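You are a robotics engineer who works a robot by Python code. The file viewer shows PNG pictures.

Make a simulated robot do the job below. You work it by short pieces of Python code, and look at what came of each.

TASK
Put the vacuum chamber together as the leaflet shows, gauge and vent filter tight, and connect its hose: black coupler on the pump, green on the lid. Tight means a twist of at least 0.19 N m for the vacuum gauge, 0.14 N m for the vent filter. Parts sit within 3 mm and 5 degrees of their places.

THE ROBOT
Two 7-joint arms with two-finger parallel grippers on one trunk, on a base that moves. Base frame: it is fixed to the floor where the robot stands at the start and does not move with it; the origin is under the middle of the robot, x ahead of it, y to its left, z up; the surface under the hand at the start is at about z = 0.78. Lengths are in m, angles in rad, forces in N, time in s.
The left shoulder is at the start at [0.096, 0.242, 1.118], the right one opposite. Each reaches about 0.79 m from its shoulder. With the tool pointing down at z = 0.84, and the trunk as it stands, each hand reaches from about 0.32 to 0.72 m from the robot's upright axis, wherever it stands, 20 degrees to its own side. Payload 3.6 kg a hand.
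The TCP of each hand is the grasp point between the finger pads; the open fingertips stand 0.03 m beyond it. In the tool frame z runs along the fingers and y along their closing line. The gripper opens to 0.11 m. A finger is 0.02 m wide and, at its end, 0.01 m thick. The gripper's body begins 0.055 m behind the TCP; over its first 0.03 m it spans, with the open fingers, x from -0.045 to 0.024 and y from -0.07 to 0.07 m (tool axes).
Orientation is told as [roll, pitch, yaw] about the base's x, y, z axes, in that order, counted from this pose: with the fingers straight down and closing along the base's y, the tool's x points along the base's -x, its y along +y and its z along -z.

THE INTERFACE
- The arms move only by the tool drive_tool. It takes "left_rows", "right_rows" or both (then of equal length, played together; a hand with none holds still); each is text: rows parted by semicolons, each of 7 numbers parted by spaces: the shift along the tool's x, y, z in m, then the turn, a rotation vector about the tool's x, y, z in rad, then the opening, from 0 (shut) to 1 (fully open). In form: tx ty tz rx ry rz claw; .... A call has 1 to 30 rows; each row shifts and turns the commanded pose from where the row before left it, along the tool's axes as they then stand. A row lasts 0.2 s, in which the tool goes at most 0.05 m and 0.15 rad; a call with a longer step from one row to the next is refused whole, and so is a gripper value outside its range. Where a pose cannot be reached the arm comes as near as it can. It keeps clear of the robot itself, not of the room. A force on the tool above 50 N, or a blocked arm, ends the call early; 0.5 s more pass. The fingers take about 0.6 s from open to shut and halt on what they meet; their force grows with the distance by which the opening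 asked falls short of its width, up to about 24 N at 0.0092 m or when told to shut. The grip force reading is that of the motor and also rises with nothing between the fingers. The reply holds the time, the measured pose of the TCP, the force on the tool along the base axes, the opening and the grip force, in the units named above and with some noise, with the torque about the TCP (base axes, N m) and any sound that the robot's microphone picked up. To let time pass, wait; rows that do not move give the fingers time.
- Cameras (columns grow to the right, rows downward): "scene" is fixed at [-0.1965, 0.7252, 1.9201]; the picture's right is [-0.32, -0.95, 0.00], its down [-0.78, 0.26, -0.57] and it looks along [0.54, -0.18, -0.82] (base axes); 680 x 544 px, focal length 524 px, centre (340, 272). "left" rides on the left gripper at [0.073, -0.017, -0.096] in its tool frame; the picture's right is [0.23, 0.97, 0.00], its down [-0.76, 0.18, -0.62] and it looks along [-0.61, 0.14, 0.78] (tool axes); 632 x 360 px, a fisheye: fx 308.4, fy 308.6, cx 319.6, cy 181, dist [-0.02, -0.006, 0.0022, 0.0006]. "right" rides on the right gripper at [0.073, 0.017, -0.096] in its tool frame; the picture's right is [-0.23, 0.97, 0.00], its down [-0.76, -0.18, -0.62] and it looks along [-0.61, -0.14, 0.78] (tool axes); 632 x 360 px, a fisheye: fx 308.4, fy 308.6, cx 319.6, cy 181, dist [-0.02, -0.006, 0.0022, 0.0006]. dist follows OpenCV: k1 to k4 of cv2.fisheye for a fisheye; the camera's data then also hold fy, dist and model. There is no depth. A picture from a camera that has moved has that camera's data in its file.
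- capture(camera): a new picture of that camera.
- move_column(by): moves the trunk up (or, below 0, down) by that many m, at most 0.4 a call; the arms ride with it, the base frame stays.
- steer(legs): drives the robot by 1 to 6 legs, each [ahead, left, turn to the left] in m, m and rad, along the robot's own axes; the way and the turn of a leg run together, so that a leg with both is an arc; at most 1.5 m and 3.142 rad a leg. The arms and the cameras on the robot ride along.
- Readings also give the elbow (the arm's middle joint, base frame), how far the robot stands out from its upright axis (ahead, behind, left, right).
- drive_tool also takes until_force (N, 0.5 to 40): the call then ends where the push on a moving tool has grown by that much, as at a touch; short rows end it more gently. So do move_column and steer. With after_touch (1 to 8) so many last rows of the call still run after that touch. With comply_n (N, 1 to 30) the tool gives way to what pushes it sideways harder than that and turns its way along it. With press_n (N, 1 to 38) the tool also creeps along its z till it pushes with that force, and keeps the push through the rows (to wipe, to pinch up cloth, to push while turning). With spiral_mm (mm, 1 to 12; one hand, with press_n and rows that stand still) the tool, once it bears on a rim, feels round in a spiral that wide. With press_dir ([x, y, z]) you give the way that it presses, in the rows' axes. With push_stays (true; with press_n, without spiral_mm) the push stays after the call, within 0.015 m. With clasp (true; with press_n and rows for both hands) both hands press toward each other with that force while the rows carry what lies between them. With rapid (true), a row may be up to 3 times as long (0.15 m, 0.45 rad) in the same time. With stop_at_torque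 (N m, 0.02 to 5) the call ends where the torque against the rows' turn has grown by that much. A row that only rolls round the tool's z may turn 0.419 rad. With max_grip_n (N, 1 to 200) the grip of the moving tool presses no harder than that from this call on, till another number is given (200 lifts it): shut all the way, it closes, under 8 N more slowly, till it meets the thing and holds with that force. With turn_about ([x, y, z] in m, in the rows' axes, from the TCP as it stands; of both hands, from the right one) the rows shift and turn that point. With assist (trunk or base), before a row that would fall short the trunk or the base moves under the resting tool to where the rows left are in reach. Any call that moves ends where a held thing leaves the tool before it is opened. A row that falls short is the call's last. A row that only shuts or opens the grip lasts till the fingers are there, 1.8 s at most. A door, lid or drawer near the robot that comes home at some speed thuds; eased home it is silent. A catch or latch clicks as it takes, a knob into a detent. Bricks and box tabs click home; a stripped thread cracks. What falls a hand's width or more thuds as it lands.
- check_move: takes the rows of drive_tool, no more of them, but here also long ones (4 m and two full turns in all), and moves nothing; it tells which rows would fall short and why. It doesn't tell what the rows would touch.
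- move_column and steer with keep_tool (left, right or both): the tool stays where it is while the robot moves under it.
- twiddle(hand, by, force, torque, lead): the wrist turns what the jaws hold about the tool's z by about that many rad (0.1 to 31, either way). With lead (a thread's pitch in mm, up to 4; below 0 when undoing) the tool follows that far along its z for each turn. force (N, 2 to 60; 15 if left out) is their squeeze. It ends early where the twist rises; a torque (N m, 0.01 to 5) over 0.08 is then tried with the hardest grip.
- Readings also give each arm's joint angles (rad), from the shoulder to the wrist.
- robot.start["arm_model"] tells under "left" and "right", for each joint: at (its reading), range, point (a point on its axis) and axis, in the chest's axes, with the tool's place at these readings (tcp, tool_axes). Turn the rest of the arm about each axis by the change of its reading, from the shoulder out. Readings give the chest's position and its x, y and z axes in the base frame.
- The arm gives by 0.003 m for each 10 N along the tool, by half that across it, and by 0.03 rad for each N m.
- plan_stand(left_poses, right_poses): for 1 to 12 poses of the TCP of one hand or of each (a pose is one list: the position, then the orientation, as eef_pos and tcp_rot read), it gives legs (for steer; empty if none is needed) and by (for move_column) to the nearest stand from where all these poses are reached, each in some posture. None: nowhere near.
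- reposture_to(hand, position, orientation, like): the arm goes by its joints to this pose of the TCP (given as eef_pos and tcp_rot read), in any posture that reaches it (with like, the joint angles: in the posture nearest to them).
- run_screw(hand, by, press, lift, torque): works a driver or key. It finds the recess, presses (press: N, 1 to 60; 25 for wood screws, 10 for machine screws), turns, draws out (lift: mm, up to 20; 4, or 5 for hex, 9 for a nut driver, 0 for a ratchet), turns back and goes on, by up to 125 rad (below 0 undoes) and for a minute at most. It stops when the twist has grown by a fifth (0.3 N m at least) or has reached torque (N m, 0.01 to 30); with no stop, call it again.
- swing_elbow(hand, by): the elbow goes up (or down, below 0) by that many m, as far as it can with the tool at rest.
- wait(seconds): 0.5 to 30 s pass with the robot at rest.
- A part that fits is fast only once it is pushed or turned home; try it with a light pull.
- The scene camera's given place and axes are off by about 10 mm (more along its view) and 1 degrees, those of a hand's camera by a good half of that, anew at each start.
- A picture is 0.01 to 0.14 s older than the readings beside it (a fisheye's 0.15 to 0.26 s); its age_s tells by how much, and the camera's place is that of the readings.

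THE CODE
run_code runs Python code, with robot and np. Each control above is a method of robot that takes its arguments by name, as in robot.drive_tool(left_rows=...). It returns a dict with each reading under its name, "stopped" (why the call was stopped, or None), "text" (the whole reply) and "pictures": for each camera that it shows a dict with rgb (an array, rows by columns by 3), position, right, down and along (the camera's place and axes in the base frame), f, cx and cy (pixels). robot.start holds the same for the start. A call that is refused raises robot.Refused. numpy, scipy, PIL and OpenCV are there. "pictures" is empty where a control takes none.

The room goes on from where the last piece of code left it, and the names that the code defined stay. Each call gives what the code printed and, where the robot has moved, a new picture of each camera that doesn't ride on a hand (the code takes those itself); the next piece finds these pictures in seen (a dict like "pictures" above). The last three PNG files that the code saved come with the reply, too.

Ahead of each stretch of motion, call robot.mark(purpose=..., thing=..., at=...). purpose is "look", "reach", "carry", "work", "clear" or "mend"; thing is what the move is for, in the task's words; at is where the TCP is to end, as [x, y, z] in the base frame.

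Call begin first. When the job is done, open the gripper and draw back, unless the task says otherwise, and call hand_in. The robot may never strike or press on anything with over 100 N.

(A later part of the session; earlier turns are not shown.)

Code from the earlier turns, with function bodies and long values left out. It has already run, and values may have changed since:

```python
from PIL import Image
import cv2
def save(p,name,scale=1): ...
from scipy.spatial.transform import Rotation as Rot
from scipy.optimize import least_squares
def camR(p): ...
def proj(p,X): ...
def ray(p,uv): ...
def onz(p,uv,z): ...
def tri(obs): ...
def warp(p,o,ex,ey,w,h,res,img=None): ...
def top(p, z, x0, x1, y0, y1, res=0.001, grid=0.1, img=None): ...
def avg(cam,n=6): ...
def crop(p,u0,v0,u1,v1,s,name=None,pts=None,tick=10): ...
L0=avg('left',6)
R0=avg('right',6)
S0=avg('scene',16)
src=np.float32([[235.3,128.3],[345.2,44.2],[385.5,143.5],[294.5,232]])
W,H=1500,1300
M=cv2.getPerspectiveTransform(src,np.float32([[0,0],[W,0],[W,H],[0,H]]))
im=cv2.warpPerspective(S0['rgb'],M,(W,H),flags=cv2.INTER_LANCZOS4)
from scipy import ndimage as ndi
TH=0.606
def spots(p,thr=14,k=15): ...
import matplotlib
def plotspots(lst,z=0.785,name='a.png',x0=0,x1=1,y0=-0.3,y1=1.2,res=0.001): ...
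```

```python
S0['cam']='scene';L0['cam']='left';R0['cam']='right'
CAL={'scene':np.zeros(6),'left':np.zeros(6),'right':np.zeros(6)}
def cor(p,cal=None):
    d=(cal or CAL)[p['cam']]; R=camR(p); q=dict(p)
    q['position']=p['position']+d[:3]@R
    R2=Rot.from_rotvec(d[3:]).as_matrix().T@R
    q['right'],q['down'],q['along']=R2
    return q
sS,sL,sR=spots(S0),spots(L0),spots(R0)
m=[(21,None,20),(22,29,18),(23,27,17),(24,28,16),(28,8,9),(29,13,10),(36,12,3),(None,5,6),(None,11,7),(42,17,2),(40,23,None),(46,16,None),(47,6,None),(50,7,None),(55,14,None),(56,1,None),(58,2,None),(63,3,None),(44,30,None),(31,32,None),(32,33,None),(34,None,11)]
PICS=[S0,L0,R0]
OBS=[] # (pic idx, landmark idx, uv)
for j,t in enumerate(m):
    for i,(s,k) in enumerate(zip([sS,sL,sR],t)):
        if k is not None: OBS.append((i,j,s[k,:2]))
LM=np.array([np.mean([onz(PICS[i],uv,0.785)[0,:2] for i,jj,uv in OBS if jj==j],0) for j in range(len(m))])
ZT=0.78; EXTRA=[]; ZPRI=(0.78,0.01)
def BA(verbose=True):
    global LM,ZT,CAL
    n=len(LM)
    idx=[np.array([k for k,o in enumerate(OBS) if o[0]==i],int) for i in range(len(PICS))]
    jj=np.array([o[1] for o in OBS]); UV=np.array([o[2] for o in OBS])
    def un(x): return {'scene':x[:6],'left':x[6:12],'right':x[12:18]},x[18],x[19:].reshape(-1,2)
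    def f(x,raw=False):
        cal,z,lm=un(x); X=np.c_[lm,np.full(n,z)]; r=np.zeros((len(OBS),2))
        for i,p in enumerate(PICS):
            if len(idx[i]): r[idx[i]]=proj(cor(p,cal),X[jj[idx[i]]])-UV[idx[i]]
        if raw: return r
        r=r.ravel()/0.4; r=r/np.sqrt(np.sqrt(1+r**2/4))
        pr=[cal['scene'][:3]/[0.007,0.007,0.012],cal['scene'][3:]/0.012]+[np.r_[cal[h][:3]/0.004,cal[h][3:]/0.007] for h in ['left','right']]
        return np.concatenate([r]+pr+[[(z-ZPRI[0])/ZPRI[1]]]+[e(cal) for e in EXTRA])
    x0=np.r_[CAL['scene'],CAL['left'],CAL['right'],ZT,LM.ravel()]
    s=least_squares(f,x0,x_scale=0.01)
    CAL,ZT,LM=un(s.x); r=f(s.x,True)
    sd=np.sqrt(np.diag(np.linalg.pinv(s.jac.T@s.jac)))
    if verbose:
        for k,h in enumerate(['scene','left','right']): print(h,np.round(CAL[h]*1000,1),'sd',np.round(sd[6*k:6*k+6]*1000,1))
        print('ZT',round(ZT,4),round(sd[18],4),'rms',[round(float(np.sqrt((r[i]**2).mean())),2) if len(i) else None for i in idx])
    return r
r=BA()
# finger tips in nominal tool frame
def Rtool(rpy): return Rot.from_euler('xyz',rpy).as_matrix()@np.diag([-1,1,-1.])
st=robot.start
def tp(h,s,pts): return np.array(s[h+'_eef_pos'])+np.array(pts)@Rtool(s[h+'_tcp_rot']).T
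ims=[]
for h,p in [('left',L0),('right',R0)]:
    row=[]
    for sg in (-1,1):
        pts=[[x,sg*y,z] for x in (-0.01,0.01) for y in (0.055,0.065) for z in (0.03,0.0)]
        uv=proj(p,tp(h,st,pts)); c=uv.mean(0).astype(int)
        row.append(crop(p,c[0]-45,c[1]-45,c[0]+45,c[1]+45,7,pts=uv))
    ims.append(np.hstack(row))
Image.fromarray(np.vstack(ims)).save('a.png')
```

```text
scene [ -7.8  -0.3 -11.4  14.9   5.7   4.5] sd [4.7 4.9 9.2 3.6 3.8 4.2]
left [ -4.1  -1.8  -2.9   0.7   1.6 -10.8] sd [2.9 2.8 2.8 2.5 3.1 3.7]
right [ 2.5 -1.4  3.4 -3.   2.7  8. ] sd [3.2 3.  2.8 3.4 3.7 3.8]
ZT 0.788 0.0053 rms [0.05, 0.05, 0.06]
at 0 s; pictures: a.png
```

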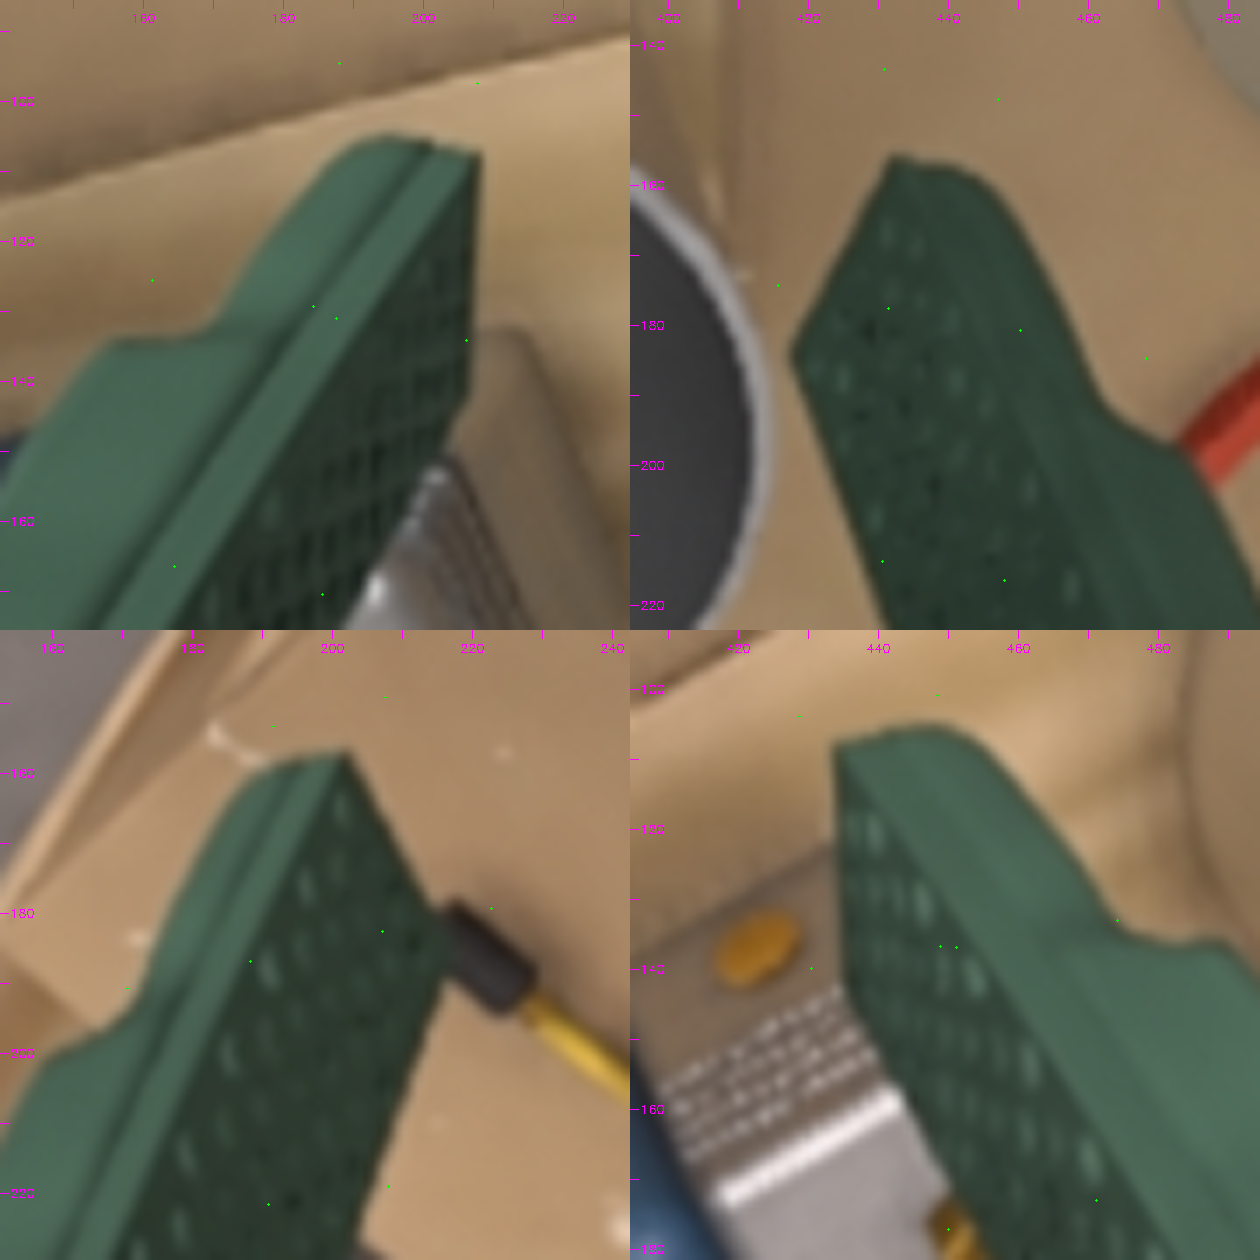

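```python
TOOLCAM={'left':dict(position=np.array([0.073,-0.017,-0.096])),'right':dict(position=np.array([0.073,0.017,-0.096]))}
# camera in tool frame, from readings
for h,p in [('left',L0),('right',R0)]:
    rs=[robot.capture(camera=h) for _ in range(1)]
    print(rs[0].keys())
    Rt=Rtool(st[h+'_tcp_rot']); 
    print(h,(p['position']-st[h+'_eef_pos'])@Rt, camR(p)@Rt)
```

```text
dict_keys(['stopped', 'text', 'taken', 'pictures'])
left [ 0.07197704 -0.01683426 -0.09638321] [[ 2.26912139e-01  9.73914907e-01 -7.96361104e-04]
 [-7.61764846e-01  1.76973765e-01 -6.23213130e-01]
 [-6.06815623e-01  1.42021264e-01  7.82051635e-01]]
dict_keys(['stopped', 'text', 'taken', 'pictures'])
right [ 0.07483565  0.01881835 -0.0958945 ] [[-0.22761588  0.9737478   0.00249819]
 [-0.76134905 -0.17636654 -0.623893  ]
 [-0.60707383 -0.14390995  0.78150578]]
at 0 s; pictures: none, as the robot has not moved
```

```python
for h in ['left','right']:
    for _ in range(4):
        p=robot.capture(camera=h)['pictures'][h]; print(h,p['position'],p['along'],p['right'])
r=robot.check_move(left_rows="0 0 0 0 0 0 1"); print(r)
```

```text
left [0.2269 0.4597 1.2217] [ 0.5682  0.2556 -0.7822] [-4.104e-01  9.119e-01 -2.000e-04]
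left [0.2269 0.4597 1.2217] [ 0.5682  0.2556 -0.7822] [-4.104e-01  9.119e-01 -2.000e-04]
left [0.2269 0.4597 1.2217] [ 0.5682  0.2556 -0.7822] [-4.104e-01  9.119e-01 -2.000e-04]
left [0.2269 0.4597 1.2217] [ 0.5682  0.2556 -0.7822] [-4.104e-01  9.119e-01 -2.000e-04]
right [0.2559 0.1837 1.2901] [ 0.6214 -0.0247 -0.7832] [ 0.0396  0.9992 -0.    ]
right [0.2559 0.1837 1.2901] [ 0.6214 -0.0247 -0.7832] [ 0.0396  0.9992 -0.    ]
right [0.2559 0.1837 1.2901] [ 0.6214 -0.0247 -0.7832] [ 0.0396  0.9992 -0.    ]
right [0.2559 0.1837 1.2901] [ 0.6214 -0.0247 -0.7832] [ 0.0396  0.9992 -0.    ]
{'stopped': None, 'text': 'every row is in reach', 'every row is in reach': '', 'pictures': {}}
at 0 s; pictures: scene
```

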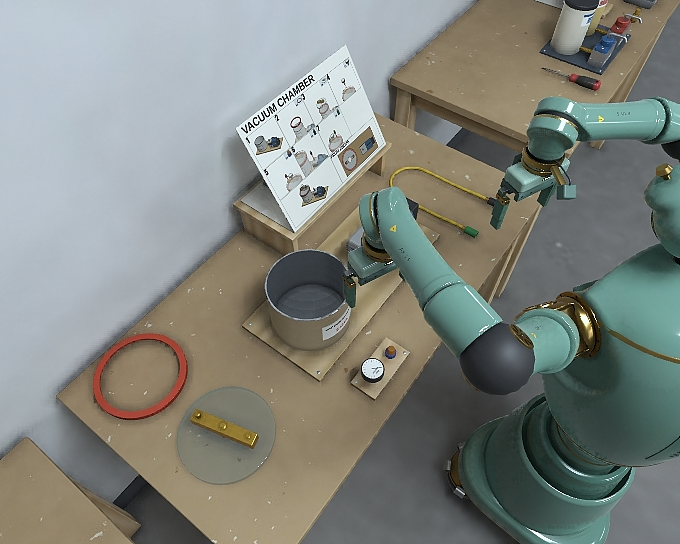

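```python
def mount(h):
    s=1 if h=='left' else -1; a=0.2313*s; c,sn=np.cos(a),np.sin(a); hz,vz=0.6224,0.7827
    R=np.array([[sn,c,0],[-c*vz,sn*vz,-hz],[-c*hz,sn*hz,vz]])
    return dict(position=np.array([0.073,-0.0172*s,-0.096]),right=R[0],down=R[1],along=R[2],f=308.4,fy=308.6,cx=319.6,cy=181.0,dist=np.array([-0.02,-0.006,0.0022,0.0006]),model='fisheye',cam=h)
MT={h:mount(h) for h in ['left','right']}
def toolpose(p):
    m=MT[p['cam']]; Rt=camR(p).T@camR(m); return p['position']-Rt@m['position'],Rt
FT={'left':[((1,-1),(208.3,107.3)),((-1,-1),(206.3,142.5)),((1,1),(431.5,155.5)),((-1,1),(417.3,184.5))],
    'right':[((1,-1),(202.2,156.5)),((1,1),(433.5,107.8)),((-1,1),(435.3,143))]}
def fing(cal,ret=False):
    def g(q):
        r=[]
        for h in FT:
            c=cor(MT[h],cal)
            r.append((proj(c,[[sx*q[0],sy*q[1],q[2]] for (sx,sy),uv in FT[h]])-[uv for _,uv in FT[h]]).ravel()/0.7)
        r.append((q-[0.01,0.055,0.028])/[0.001,0.0004,0.004]); return np.concatenate(r)
    q=np.array([0.01,0.055,0.026])
    for _ in range(2):
        r=g(q); J=np.array([(g(q+e*1e-6)-r)/1e-6 for e in np.eye(3)]).T; q=q-np.linalg.lstsq(J,r,rcond=None)[0]
    return (q,g(q)) if ret else g(q)
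EXTRA=[fing]
r=BA(); print(fing(CAL,True))
for p in (L0,R0): print(toolpose(p)[0])
def UV(x): x=np.array(x); c,s=np.cos(TH),np.sin(TH); return np.r_[c*x[0]+s*x[1],-s*x[0]+c*x[1],x[2:]]
def XY(x): x=np.array(x); c,s=np.cos(TH),np.sin(TH); return np.r_[c*x[0]-s*x[1],s*x[0]+c*x[1],x[2:]]
a=crop(S0,250,235,370,365,8,'a.png'); b=crop(L0,250,80,430,270,6,'b.png'); c=crop(R0,470,40,620,200,7,'c.png')
```

```text
scene [-12.4   1.3 -26.2  14.5   5.7   5.8] sd [3.6 4.3 5.  3.2 3.1 2.3]
left [-0.5 -1.5 -2.1  1.5  0.9 -9.7] sd [0.4 1.4 1.8 2.4 2.  1.9]
right [ 0.5 -3.5  2.9 -5.2  3.9  9.8] sd [0.4 1.4 1.9 2.2 2.1 1.8]
ZT 0.7804 0.003 rms [0.06, 0.06, 0.06]
(array([0.00956542, 0.0550803 , 0.026521  ]), array([-0.02436221,  0.226957  ,  0.3521213 , -0.38746877,  0.61512095,
        0.31907074, -0.72296678,  0.07209935, -0.01328658,  0.59825869,
        0.18800089, -0.82726433, -0.39126039,  0.07561447, -0.43457885,
        0.20074853, -0.36974958]))
[0.29536673 0.49050353 1.12576101]
[0.3307707  0.18072109 1.19404614]
at 0 s; pictures: a.png, b.png, c.png
```

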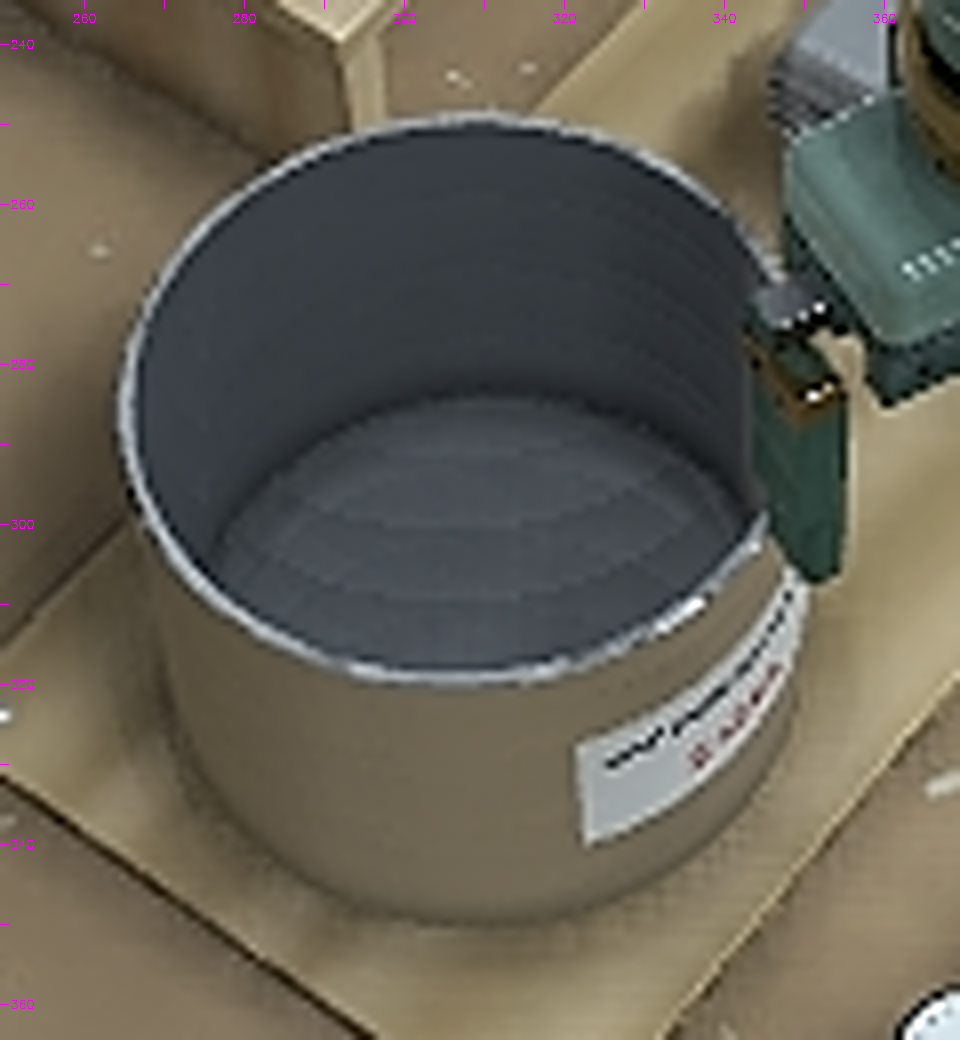

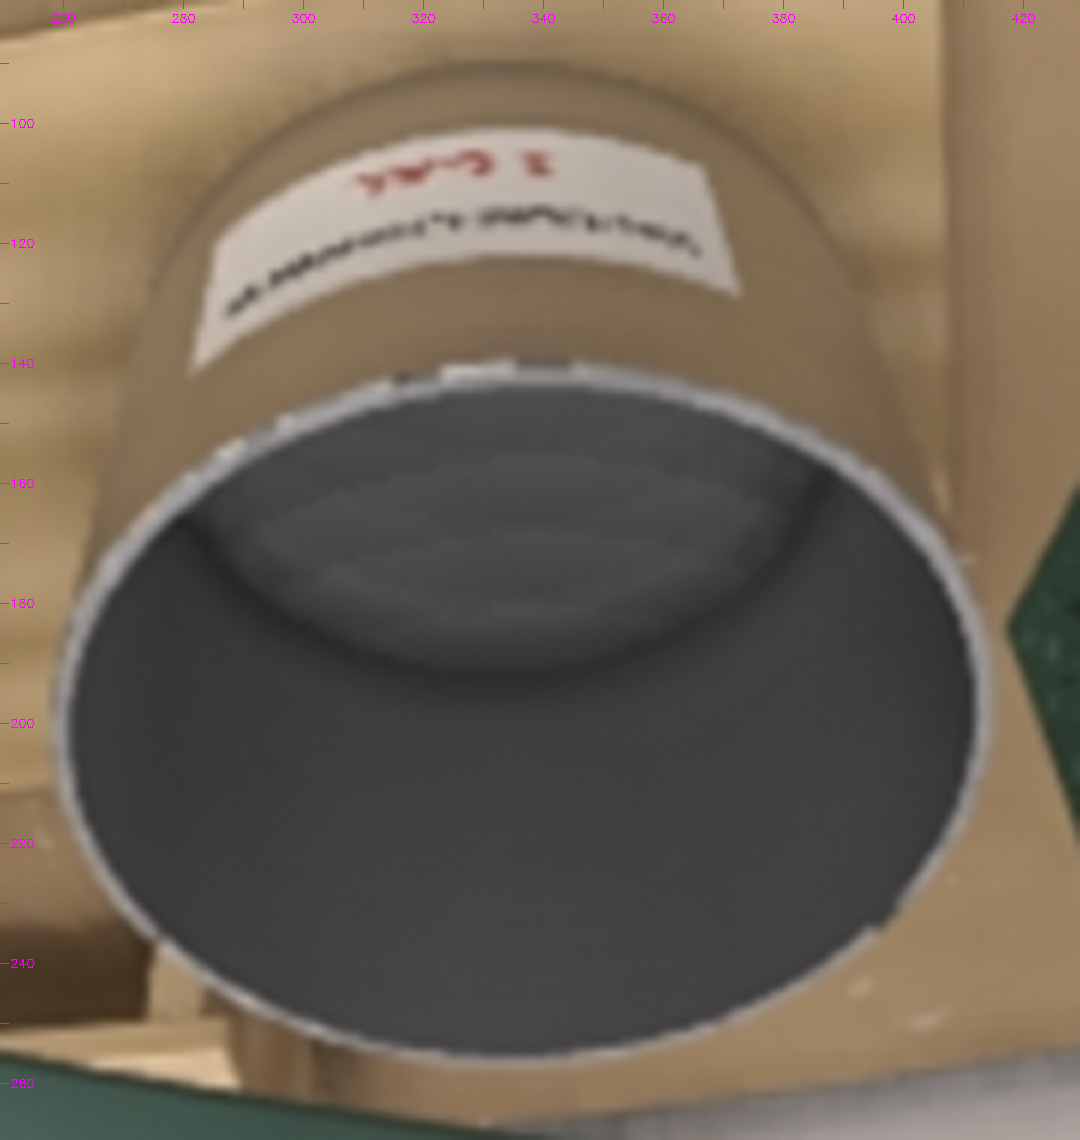

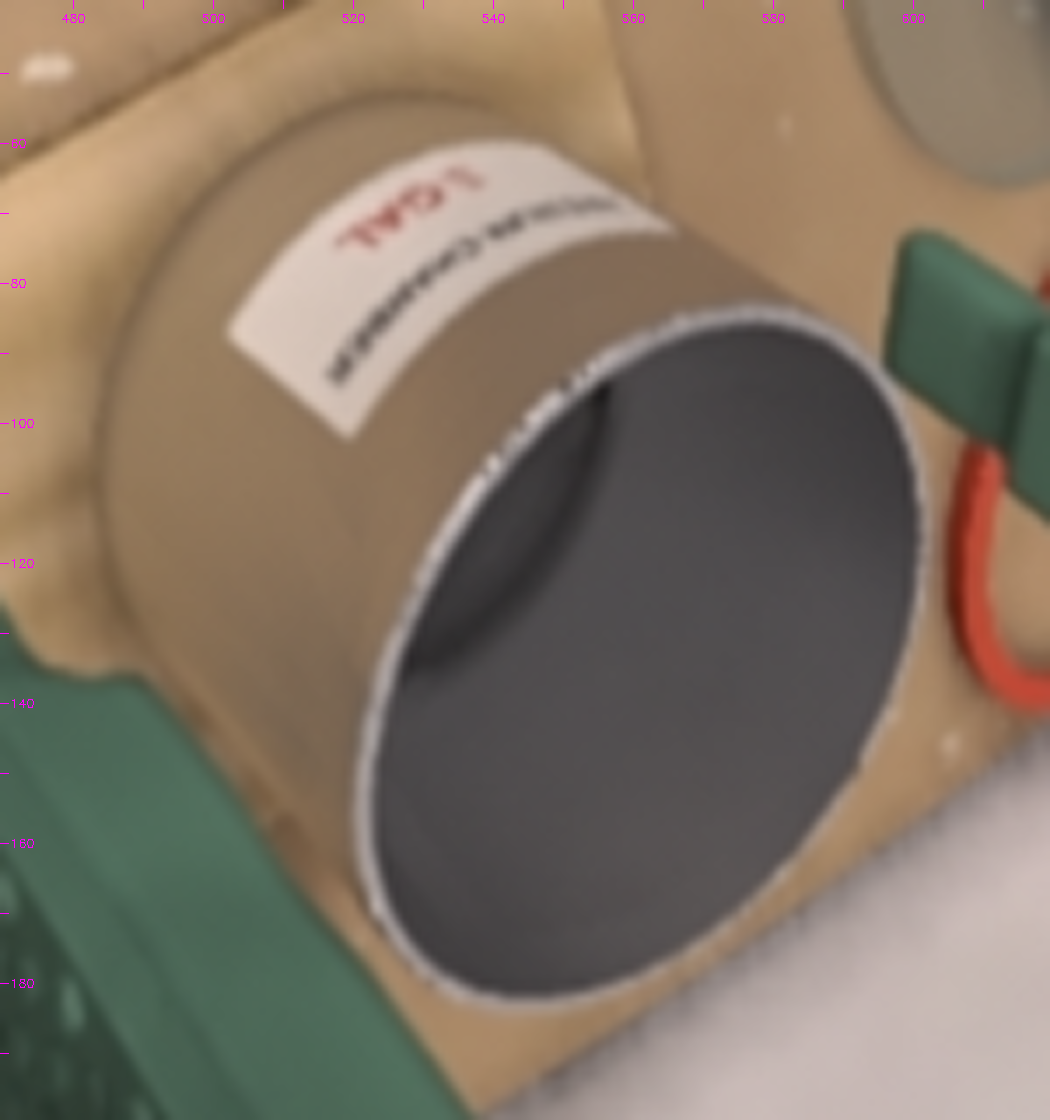

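```python
def circ(c,r,n=72,a=None):
    a=np.linspace(0,2*np.pi,n,endpoint=False) if a is None else a
    return np.c_[c[0]+r*np.cos(a),c[1]+r*np.sin(a),np.full(len(a),c[2])]
def samp(img,uv): return ndi.map_coordinates(img,[uv[...,1],uv[...,0]],order=3,mode='nearest')
def edgepts(p,c,r,feat,mode,win=4,thr=5,a=None,cal=None):
    q=cor(p,cal); X=circ(c,r,120,a); X2=circ(c,r+0.001,120,a); uv=proj(q,X)
    aa=np.linspace(0,2*np.pi,120,endpoint=False) if a is None else a
    t=proj(q,circ(c,r,a=aa+0.01))-uv; t/=np.linalg.norm(t,axis=1)[:,None]; n=np.c_[t[:,1],-t[:,0]]
    n*=np.sign(((proj(q,X2)-uv)*n).sum(1))[:,None]
    s=np.arange(-win,win+0.01,0.1); F=cv2.GaussianBlur(feat(p['rgb'].astype(float)),(0,0),0.6)
    G=lambda off: samp(F,uv[:,None]+n[:,None]*(s+off)[None,:,None])
    v={'ridge':lambda:G(0)-np.maximum(G(2.5),G(-2.5)),'up':lambda:G(0.7)-G(-0.7),'down':lambda:G(-0.7)-G(0.7)}[mode]()
    k=v.argmax(1); h,w=F.shape
    ok=(v.max(1)>thr)&(k>0)&(k<len(s)-1)&(uv[:,0]>3)&(uv[:,0]<w-4)&(uv[:,1]>3)&(uv[:,1]<h-4)
    return (uv+n*s[k][:,None])[ok]
def cres(p,pts,c,r,cal=None):
    q=cor(p,cal); X=onz(q,pts,c[2]); a=np.arctan2(X[:,1]-c[1],X[:,0]-c[0]); uv=proj(q,circ(c,r,a=a))
    t=proj(q,circ(c,r,a=a+0.01))-uv; t/=np.linalg.norm(t,axis=1)[:,None]
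    d=pts-uv; return d[:,0]*t[:,1]-d[:,1]*t[:,0]
def fitc(ps,c,r,feat,mode,wins=(6,3,2),thr=5,fixz=False,fixr=False,a=None):
    x=np.r_[c,r].astype(float)
    for win in wins:
        E=[edgepts(p,x[:3],x[3],feat,mode,win,thr,a[i] if isinstance(a,list) else a) for i,p in enumerate(ps)]
        def f(y): return np.concatenate([cres(p,e,y[:3],y[3]) for p,e in zip(ps,E) if len(e)]+[[(y[2]-c[2])*(1e5 if fixz else 0),(y[3]-r)*(1e5 if fixr else 0)]])
        x=least_squares(f,x,loss='cauchy',f_scale=0.4,x_scale=0.001).x
    print(np.round(x,4),[(len(e),round(float(np.median(abs(cres(p,e,x[:3],x[3])))),2)) for p,e in zip(ps,E) if len(e)])
    return x,E
blue=lambda im: im[...,2]
red=lambda im: im[...,0]-im[...,1]
X,e=tri([(cor(S0),(307,284)),(cor(L0),(337,196)),(cor(R0),(563,131))]);print(X,e)
pot,Epot=fitc([S0,L0,R0],X,0.097,blue,'ridge',wins=(8,4,2))
print('ring outer/inner')
ringo,E=fitc([S0,L0],np.r_[onz(cor(S0),(140,376),0.79)[0]],0.105,red,'down',wins=(6,3,2))
ringi,E2=fitc([S0,L0],ringo[:3],0.089,red,'up',wins=(4,2))
gr=lambda im: im[...,2]-im[...,0]
lid,E3=fitc([S0,L0,R0],onz(cor(S0),(225.5,435),0.785)[0],0.105,gr,'down',wins=(6,3,2),thr=3)
for n,a_,b_ in [('barb top',(198,414.5),(537.3,149.7)),('mid',(222.3,425.3),(534.5,118.5)),('filterport',(247.5,436),(532.6,87)),('c1',(189.3,418.5),(539.5,151.5)),('c2',(251.5,446.5),(536.8,76)),('c3',(256.3,433),(524.3,80))]:
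    X,e=tri([(cor(S0),a_),(cor(L0),b_)]);print(n,np.round(X,4),np.round(UV(X),4),e)
crop(S0,80,320,290,500,6,'a.png',pts=np.vstack([E[0],E2[0],E3[0]]))
crop(L0,440,30,600,260,6,'b.png',pts=np.vstack([E[1],E2[1],E3[1]]))
```

```text
[0.45543948 0.58802127 0.93052968] [array([1.4, 2.7]), array([0.8, 4.7]), array([-1.,  1.])]
[0.4583 0.5881 0.9435 0.098 ] [(111, 0.19), (120, 0.11), (120, 0.31)]
ring outer/inner
[0.44   1.0157 0.794  0.1081] [(120, 0.15), (60, 0.25)]
[0.4402 1.016  0.7934 0.0919] [(120, 0.2), (82, 0.39)]
[0.2361 0.8529 0.7893 0.11  ] [(120, 0.22), (114, 0.77), (50, 0.8)]
barb top [0.2741 0.8972 0.8442] [0.7364 0.5813 0.8442] [array([-0.1, -0.2]), array([ 0.1, -0.3])]
mid [0.236  0.8531 0.8347] [0.6799 0.5668 0.8347] [array([0.2, 0.3]), array([-0.1,  0.5])]
filterport [0.1966 0.8077 0.8343] [0.6216 0.5519 0.8343] [array([0.1, 0.1]), array([-0. ,  0.1])]
c1 [0.2757 0.918  0.8336] [0.7495 0.5975 0.8336] [array([-0.1, -0.1]), array([ 0. , -0.2])]
c2 [0.1757 0.8059 0.8285] [0.6035 0.5624 0.8285] [array([-0.5, -0.5]), array([-0. , -0.9])]
c3 [0.1975 0.7884 0.8307] [0.6114 0.5355 0.8307] [array([0.2, 0.3]), array([-0. ,  0.5])]
at 0 s; pictures: a.png, b.png
```

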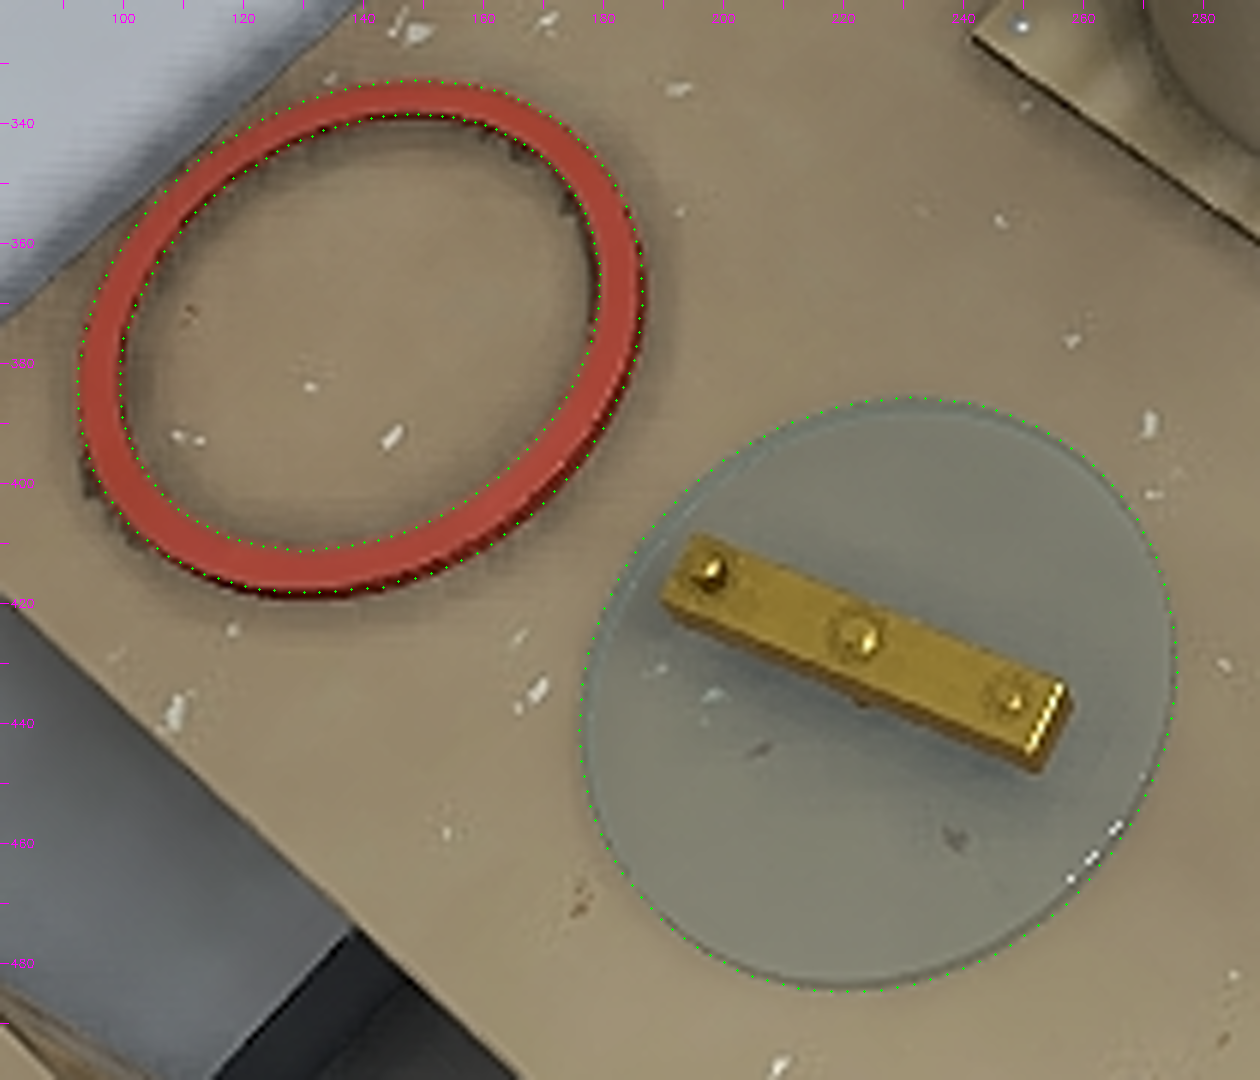

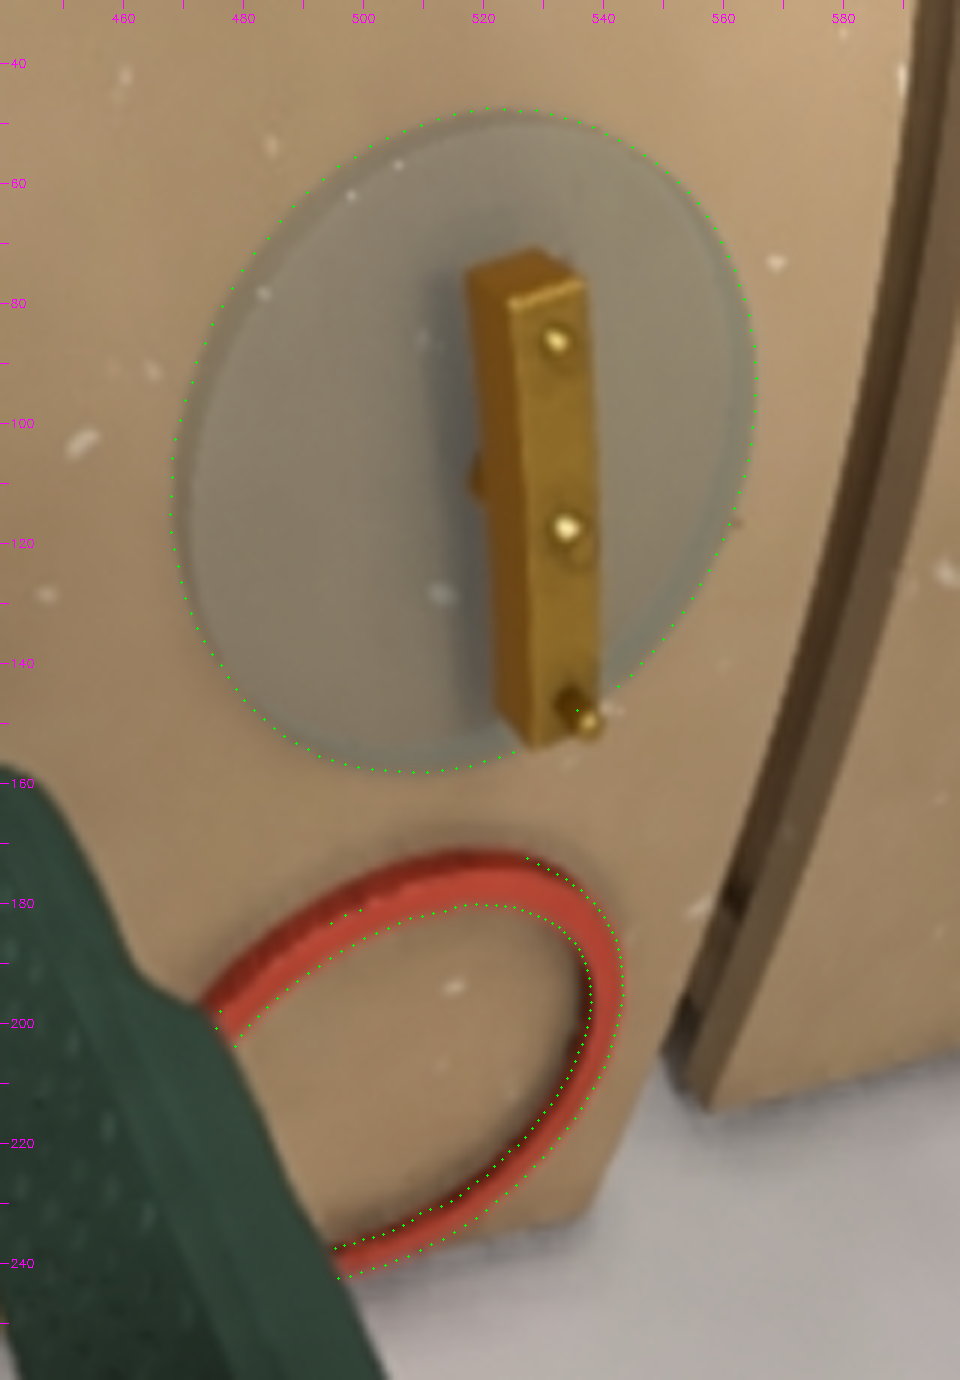

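```python
a=crop(S0,345,330,415,405,9); b=crop(L0,250,0,390,50,9); c=crop(R0,440,0,550,40,9)
Image.fromarray(a).save('a.png')
Image.fromarray(np.vstack([b,np.pad(c,((0,0),(0,b.shape[1]-c.shape[1]),(0,0)))])).save('b.png')
a=crop(L0,160,160,230,230,9);b=crop(R0,200,130,290,200,9)
Image.fromarray(np.hstack([a,b])).save('c.png')
for n,o in [('screwFL',[(S0,(318.3,372)),(L0,(396.8,74.3))]),('screwFR',[(L0,(107,132.5)),(R0,(324.2,160.5))])]:
    oo=[]
    for p,uv in o:
        u,v=int(round(uv[0])),int(round(uv[1])); w=p['rgb'][v-4:v+5,u-4:u+5,2].astype(float); w=np.clip(w-np.median(w)-10,0,None)
        vv,uu=np.mgrid[v-4:v+5,u-4:u+5]; oo.append((cor(p),((uu*w).sum()/w.sum(),(vv*w).sum()/w.sum())))
    print(n,tri(oo))
```

```text
screwFL (array([0.30526696, 0.61655551, 0.79074873]), [array([0.1, 0.1]), array([0. , 0.2])])
screwFR (array([0.59990227, 0.18150269, 0.79277494]), [array([ 0., -0.]), array([0., 0.])])
at 0 s; pictures: a.png, b.png, c.png
```

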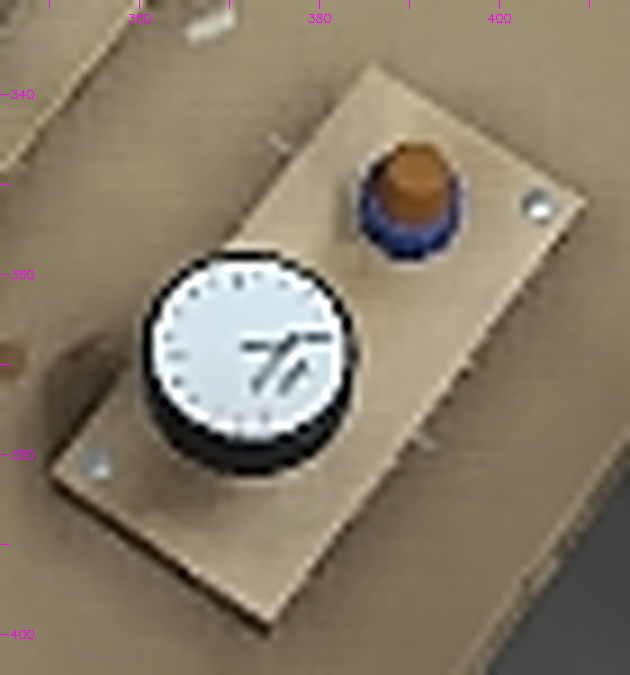

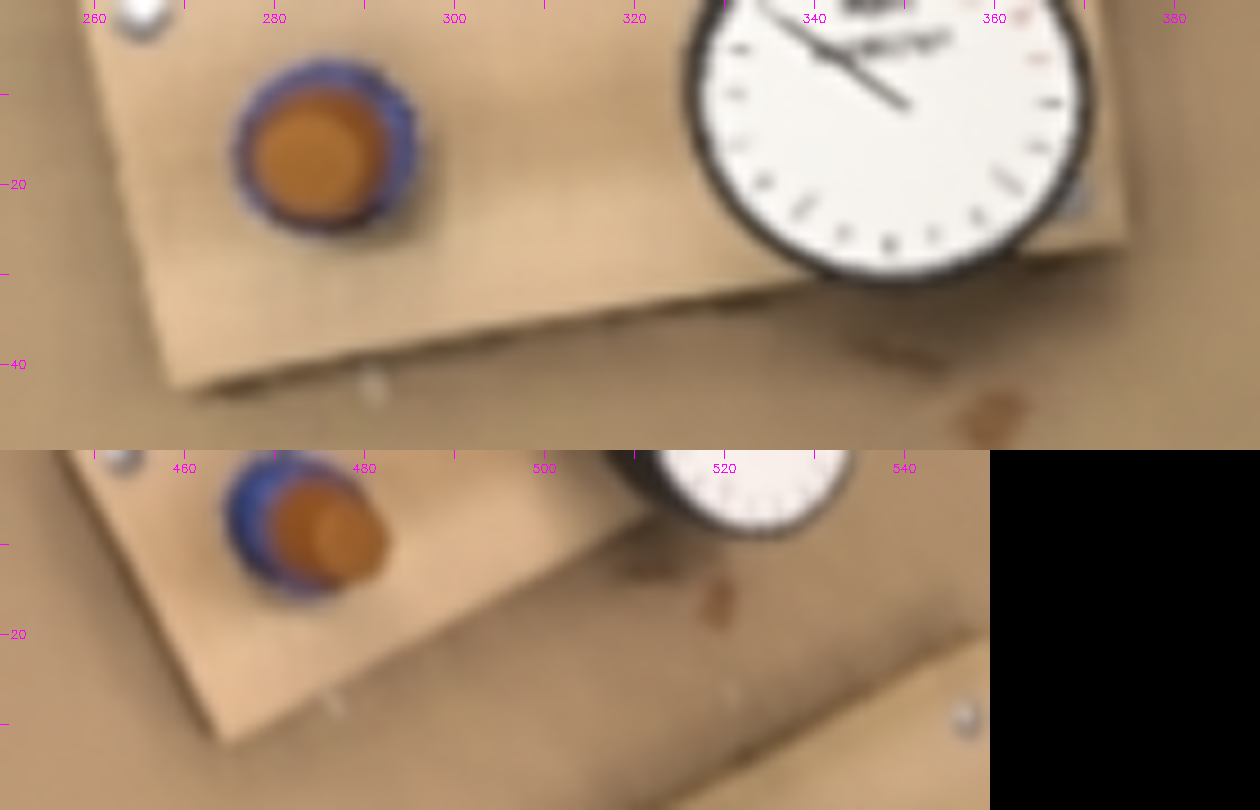

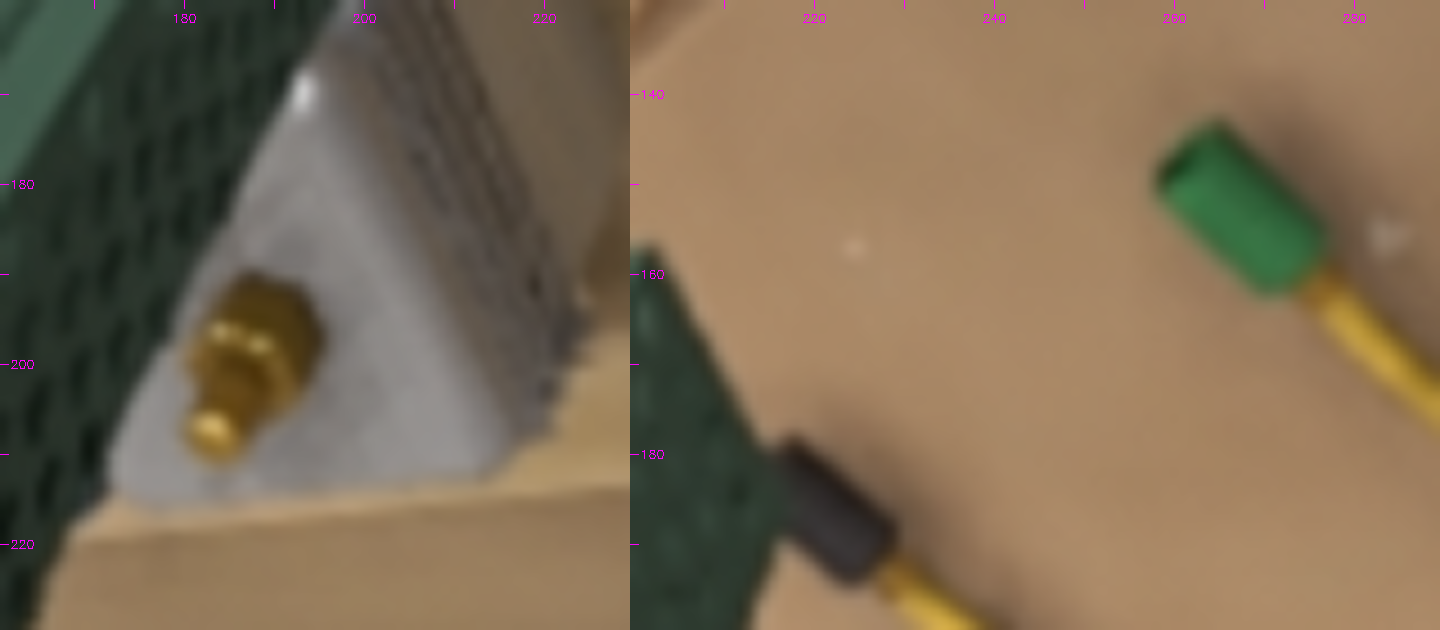

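```python
TH=0.595
X,e=tri([(cor(S0),(372,368.3)),(cor(L0),(348.7,10))]);print('gauge',X,e)
ga,E=fitc([S0,L0,R0],X,0.023,blue,'down',wins=(3,2),thr=20)
X,e=tri([(cor(S0),(390.7,349)),(cor(L0),(284,17.2)),(cor(R0),(478.3,9.7))]);print('filter top',X,UV(X),e); fi=X
X,e=tri([(cor(S0),(390,352.5)),(cor(L0),(285.8,16)),(cor(R0),(472.5,8.5))]);print('filter blue',X,UV(X),e)
for n,o in [('green mouth',[(L0,(66,100)),(R0,(261.3,146.5))]),('green back',[(L0,(71,115)),(R0,(274.3,160.3))]),('black back',[(L0,(39,131)),(R0,(227,192))]),
            ('corner stand',[(S0,(385.8,336.5)),(L0,(269,42.5)),(R0,(464.8,32.3))]),('shelf corner',[(S0,(292,239.8)),(L0,(287,249.3))])]:
    X,e=tri([(cor(p),uv) for p,uv in o]);print(n,np.round(X,4),np.round(UV(X),4),e)
for n,x in [('pot',pot),('ring',ringo),('lid',lid),('gauge',ga)]: print(n,np.round(UV(x[:3]),4))
for z in (0.89,0.9,0.91,0.92): print('pump barb top if z',z,np.round(UV(onz(cor(L0),(183,207.5),z)[0]),4))
print('table edge',[np.round(UV(x),3) for x in onz(cor(S0),[(298,543),(440,343),(57,396),(225,543),(238,232)],0.78)])
print('leaf bottom',[np.round(UV(x),3) for x in onz(cor(S0),[(294.5,232),(385.5,143.5)],0.90)])
def pose(u,v,z,yaw,roll=0,pitch=0): return list(XY([u,v,z]))+[roll,pitch,TH+yaw]
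pu,pv=UV(pot[:3])[:2]; ru,rv=UV(ringo[:3])[:2]; lu,lv=UV(lid[:3])[:2]; gu,gv=UV(ga[:3])[:2]; fu,fv=UV(fi)[:2]
for nm,rp in [('near',[pose(ru-0.1,rv,0.81,np.pi/2),pose(pu-0.1,pv,1.0,np.pi/2)]),('near-',[pose(ru-0.1,rv,0.81,-np.pi/2),pose(pu-0.1,pv,1.0,-np.pi/2)]),('right',[pose(ru,rv-0.1,0.81,0),pose(pu,pv-0.1,1.0,0)])]:
    r=robot.plan_stand(left_poses=rp+[pose(lu,lv,0.84,0.26),pose(pu,pv,1.03,-np.pi/2),pose(gu,gv,0.84,0),pose(fu,fv,0.82,0),pose(pu,pv,1.1,0)])
    print(nm,r['text'])
```

```text
gauge [0.24963848 0.50488778 0.84833514] [array([0.1, 0. ]), array([0.1, 0.2])]
[0.2501 0.5048 0.848  0.0243] [(120, 0.1), (75, 0.1), (33, 0.1)]
filter top [0.29453264 0.4382855  0.81867137] [0.48957962 0.19787736 0.81867137] [array([ 0. , -0.2]), array([0.2, 0.2]), array([-0.2, -0.3])]
filter blue [0.29572752 0.43828008 0.79783835] [0.49056613 0.19720312 0.79783835] [array([-0.2, -0.1]), array([-0.2,  0.1]), array([-0.1, -0.4])]
green mouth [0.5667 0.0617 0.7842] [ 0.5039 -0.2665  0.7842] [array([ 0.1, -0.4]), array([0.1, 0.4])]
green back [0.5912 0.085  0.795 ] [ 0.5372 -0.2609  0.795 ] [array([-0.1,  0.5]), array([-0.1, -0.5])]
black back [ 0.6695 -0.0309  0.7943] [ 0.5371 -0.4008  0.7943] [array([ 0. , -0.1]), array([0. , 0.1])]
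corner stand [0.3413 0.4305 0.793 ] [0.524  0.1652 0.793 ] [array([-0.2,  0.1]), array([-0.6, -0. ]), array([ 0.1, -0.1])]
shelf corner [0.6361 0.5798 0.8842] [0.8518 0.1237 0.8842] [array([-0.3,  1.2]), array([-1.3,  1.2])]
pot [0.7092 0.2301 0.9435]
ring [0.9337 0.5945 0.794 ]
lid [0.6736 0.574  0.7893]
gauge [0.49   0.2779 0.848 ]
pump barb top if z 0.89 [ 0.7219 -0.0173  0.89  ]
pump barb top if z 0.9 [ 0.7135 -0.0092  0.9   ]
pump barb top if z 0.91 [ 0.7051 -0.0011  0.91  ]
pump barb top if z 0.92 [0.6967 0.0071 0.92  ]
table edge [array([0.408, 0.648, 0.78 ]), array([0.409, 0.093, 0.78 ]), array([1.052, 0.746, 0.78 ]), array([0.525, 0.735, 0.78 ]), array([1.056, 0.131, 0.78 ])]
leaf bottom [array([0.856, 0.106, 0.9  ]), array([ 0.857, -0.317,  0.9  ])]
near legs: [[-0.075, 0.375, 0.0]]
by: 0.0
near- legs: [[-0.075, 0.375, 0.0]]
by: 0.0
right legs: [[-0.075, 0.45, 0.0], [0.0, 0.0, -0.262]]
by: 0.0
at 0 s; pictures: scene
```

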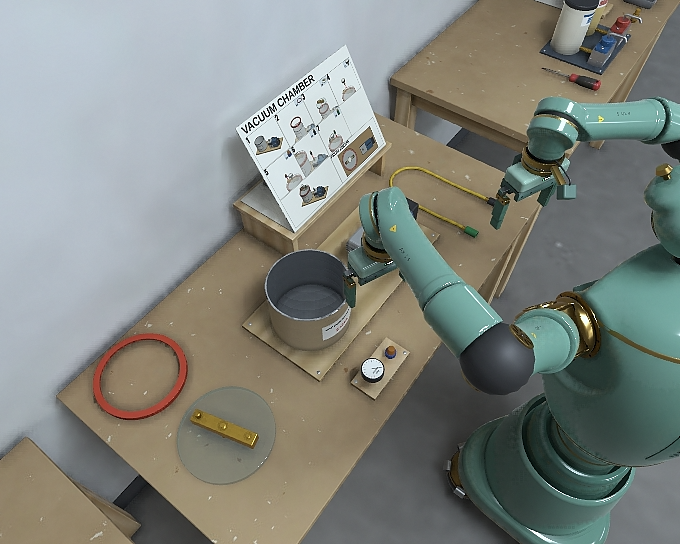

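```python
from scipy.spatial.transform import Slerp
def Rz(a): return Rot.from_rotvec([0,0,a]).as_matrix()
def TR(yaw,pitch=0,roll=0): return Rtool([roll,pitch,TH+yaw])   # tool orientation, table yaw
def rowtxt(P0,R0,seq):
    out=[];p,R=np.array(P0,float),R0
    for q,Q,g in seq:
        d=(np.array(q)-p)@R; w=Rot.from_matrix(R.T@Q).as_rotvec()
        out.append(' '.join('%.5f'%x for x in np.r_[d,w])+' %.4f'%g); p,R=np.array(q,float),Q
    return '; '.join(out)
def cur(h):
    p=robot.capture(camera=h)['pictures'][h]; p['cam']=h; return toolpose(p)
def chk(h,seq,stand=None,start=None):
    p,R=start or cur(h)
    if stand is not None:
        b0=BASE; b=XY([stand[0],stand[1],0]); A=Rz(b0[2]-(TH+stand[2]))
        seq=[(A@(np.array(q)-b)+[b0[0],b0[1],0],A@Q,g) for q,Q,g in seq]
    return robot.check_move(**{h+'_rows':rowtxt(p,R,seq)})['text']
BASE=np.array(st['robot x, y, heading'])
T=lambda u,v,z: XY([u,v,z])
for stand in [(0.15,0.33,-0.3),(0.16,0.32,-0.15),(0.17,0.32,0.0)]:
  for yw in (-np.pi/2,np.pi/2):
    seq=[(T(ru-0.1,rv,0.95),TR(yw),1),(T(ru-0.1,rv,0.808),TR(yw),1),(T(ru-0.1,rv,1.02),TR(yw),1),(T(pu-0.1,pv,1.02),TR(yw),1),(T(pu-0.1,pv,0.96),TR(yw),1),(T(pu-0.1,pv,1.05),TR(yw),1),
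         (T(lu,lv,0.95),TR(0.26),1),(T(lu,lv,0.83),TR(0.26),1),(T(lu,lv,1.05),TR(0.26),1),(T(pu,pv,1.05),TR(-np.pi/2),1),(T(pu,pv,1.0),TR(-np.pi/2),1),(T(pu,pv,1.08),TR(-np.pi/2),1),(T(gu,gv,1.05),TR(-0.8),1),(T(gu,gv,0.84),TR(-0.8),1)]
    print(stand,round(yw,2),chk('left',seq,stand))
```

```text
(0.15, 0.33, -0.3) -1.57 left hand would fall short: row 4, 5, 6, 7, 10, 11, 12, 13, 14 (row 4: joint 2 at its end (1 is at the shoulder); short by 0.086 m and 0.0 rad; another posture of the arm reaches the last pose; with assist the robot looks for a place from which the rows are in reach)
(0.15, 0.33, -0.3) 1.57 left hand would fall short: row 4, 5, 6, 7, 10, 11, 12, 13, 14 (row 4: joint 2, 7 at its end (1 is at the shoulder); short by 0.19 m and 0.0 rad; another posture of the arm reaches the last pose; with assist the robot looks for a place from which the rows are in reach)
(0.16, 0.32, -0.15) -1.57 left hand would fall short: row 2, 4, 5, 6, 7, 10, 11, 12, 13, 14 (row 2: joint 1, 2 at its end (1 is at the shoulder); short by 0.008 m and 0.0 rad; another posture of the arm reaches the last pose; with assist the robot looks for a place from which the rows are in reach)
(0.16, 0.32, -0.15) 1.57 left hand would fall short: row 2, 4, 5, 6, 7, 10, 11, 12, 13, 14 (row 2: joint 1, 2 at its end (1 is at the shoulder); short by 0.008 m and 0.0 rad; another posture of the arm reaches the last pose; with assist the robot looks for a place from which the rows are in reach)
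(0.17, 0.32, 0.0) -1.57 left hand would fall short: row 1, 2, 3, 4, 5, 6, 7, 10, 11, 12, 13, 14 (row 1: joint 1, 2 at its end (1 is at the shoulder); short by 0.026 m and 0.105 rad; another posture of the arm reaches the last pose; with assist the robot looks for a place from which the rows are in reach)
(0.17, 0.32, 0.0) 1.57 left hand would fall short: row 1, 2, 3, 4, 5, 6, 7, 10, 11, 12, 13, 14 (row 1: joint 1, 2 at its end (1 is at the shoulder); short by 0.025 m and 0.07 rad; another posture of the arm reaches the last pose; with assist the robot looks for a place from which the rows are in reach)
at 0 s; pictures: scene
```

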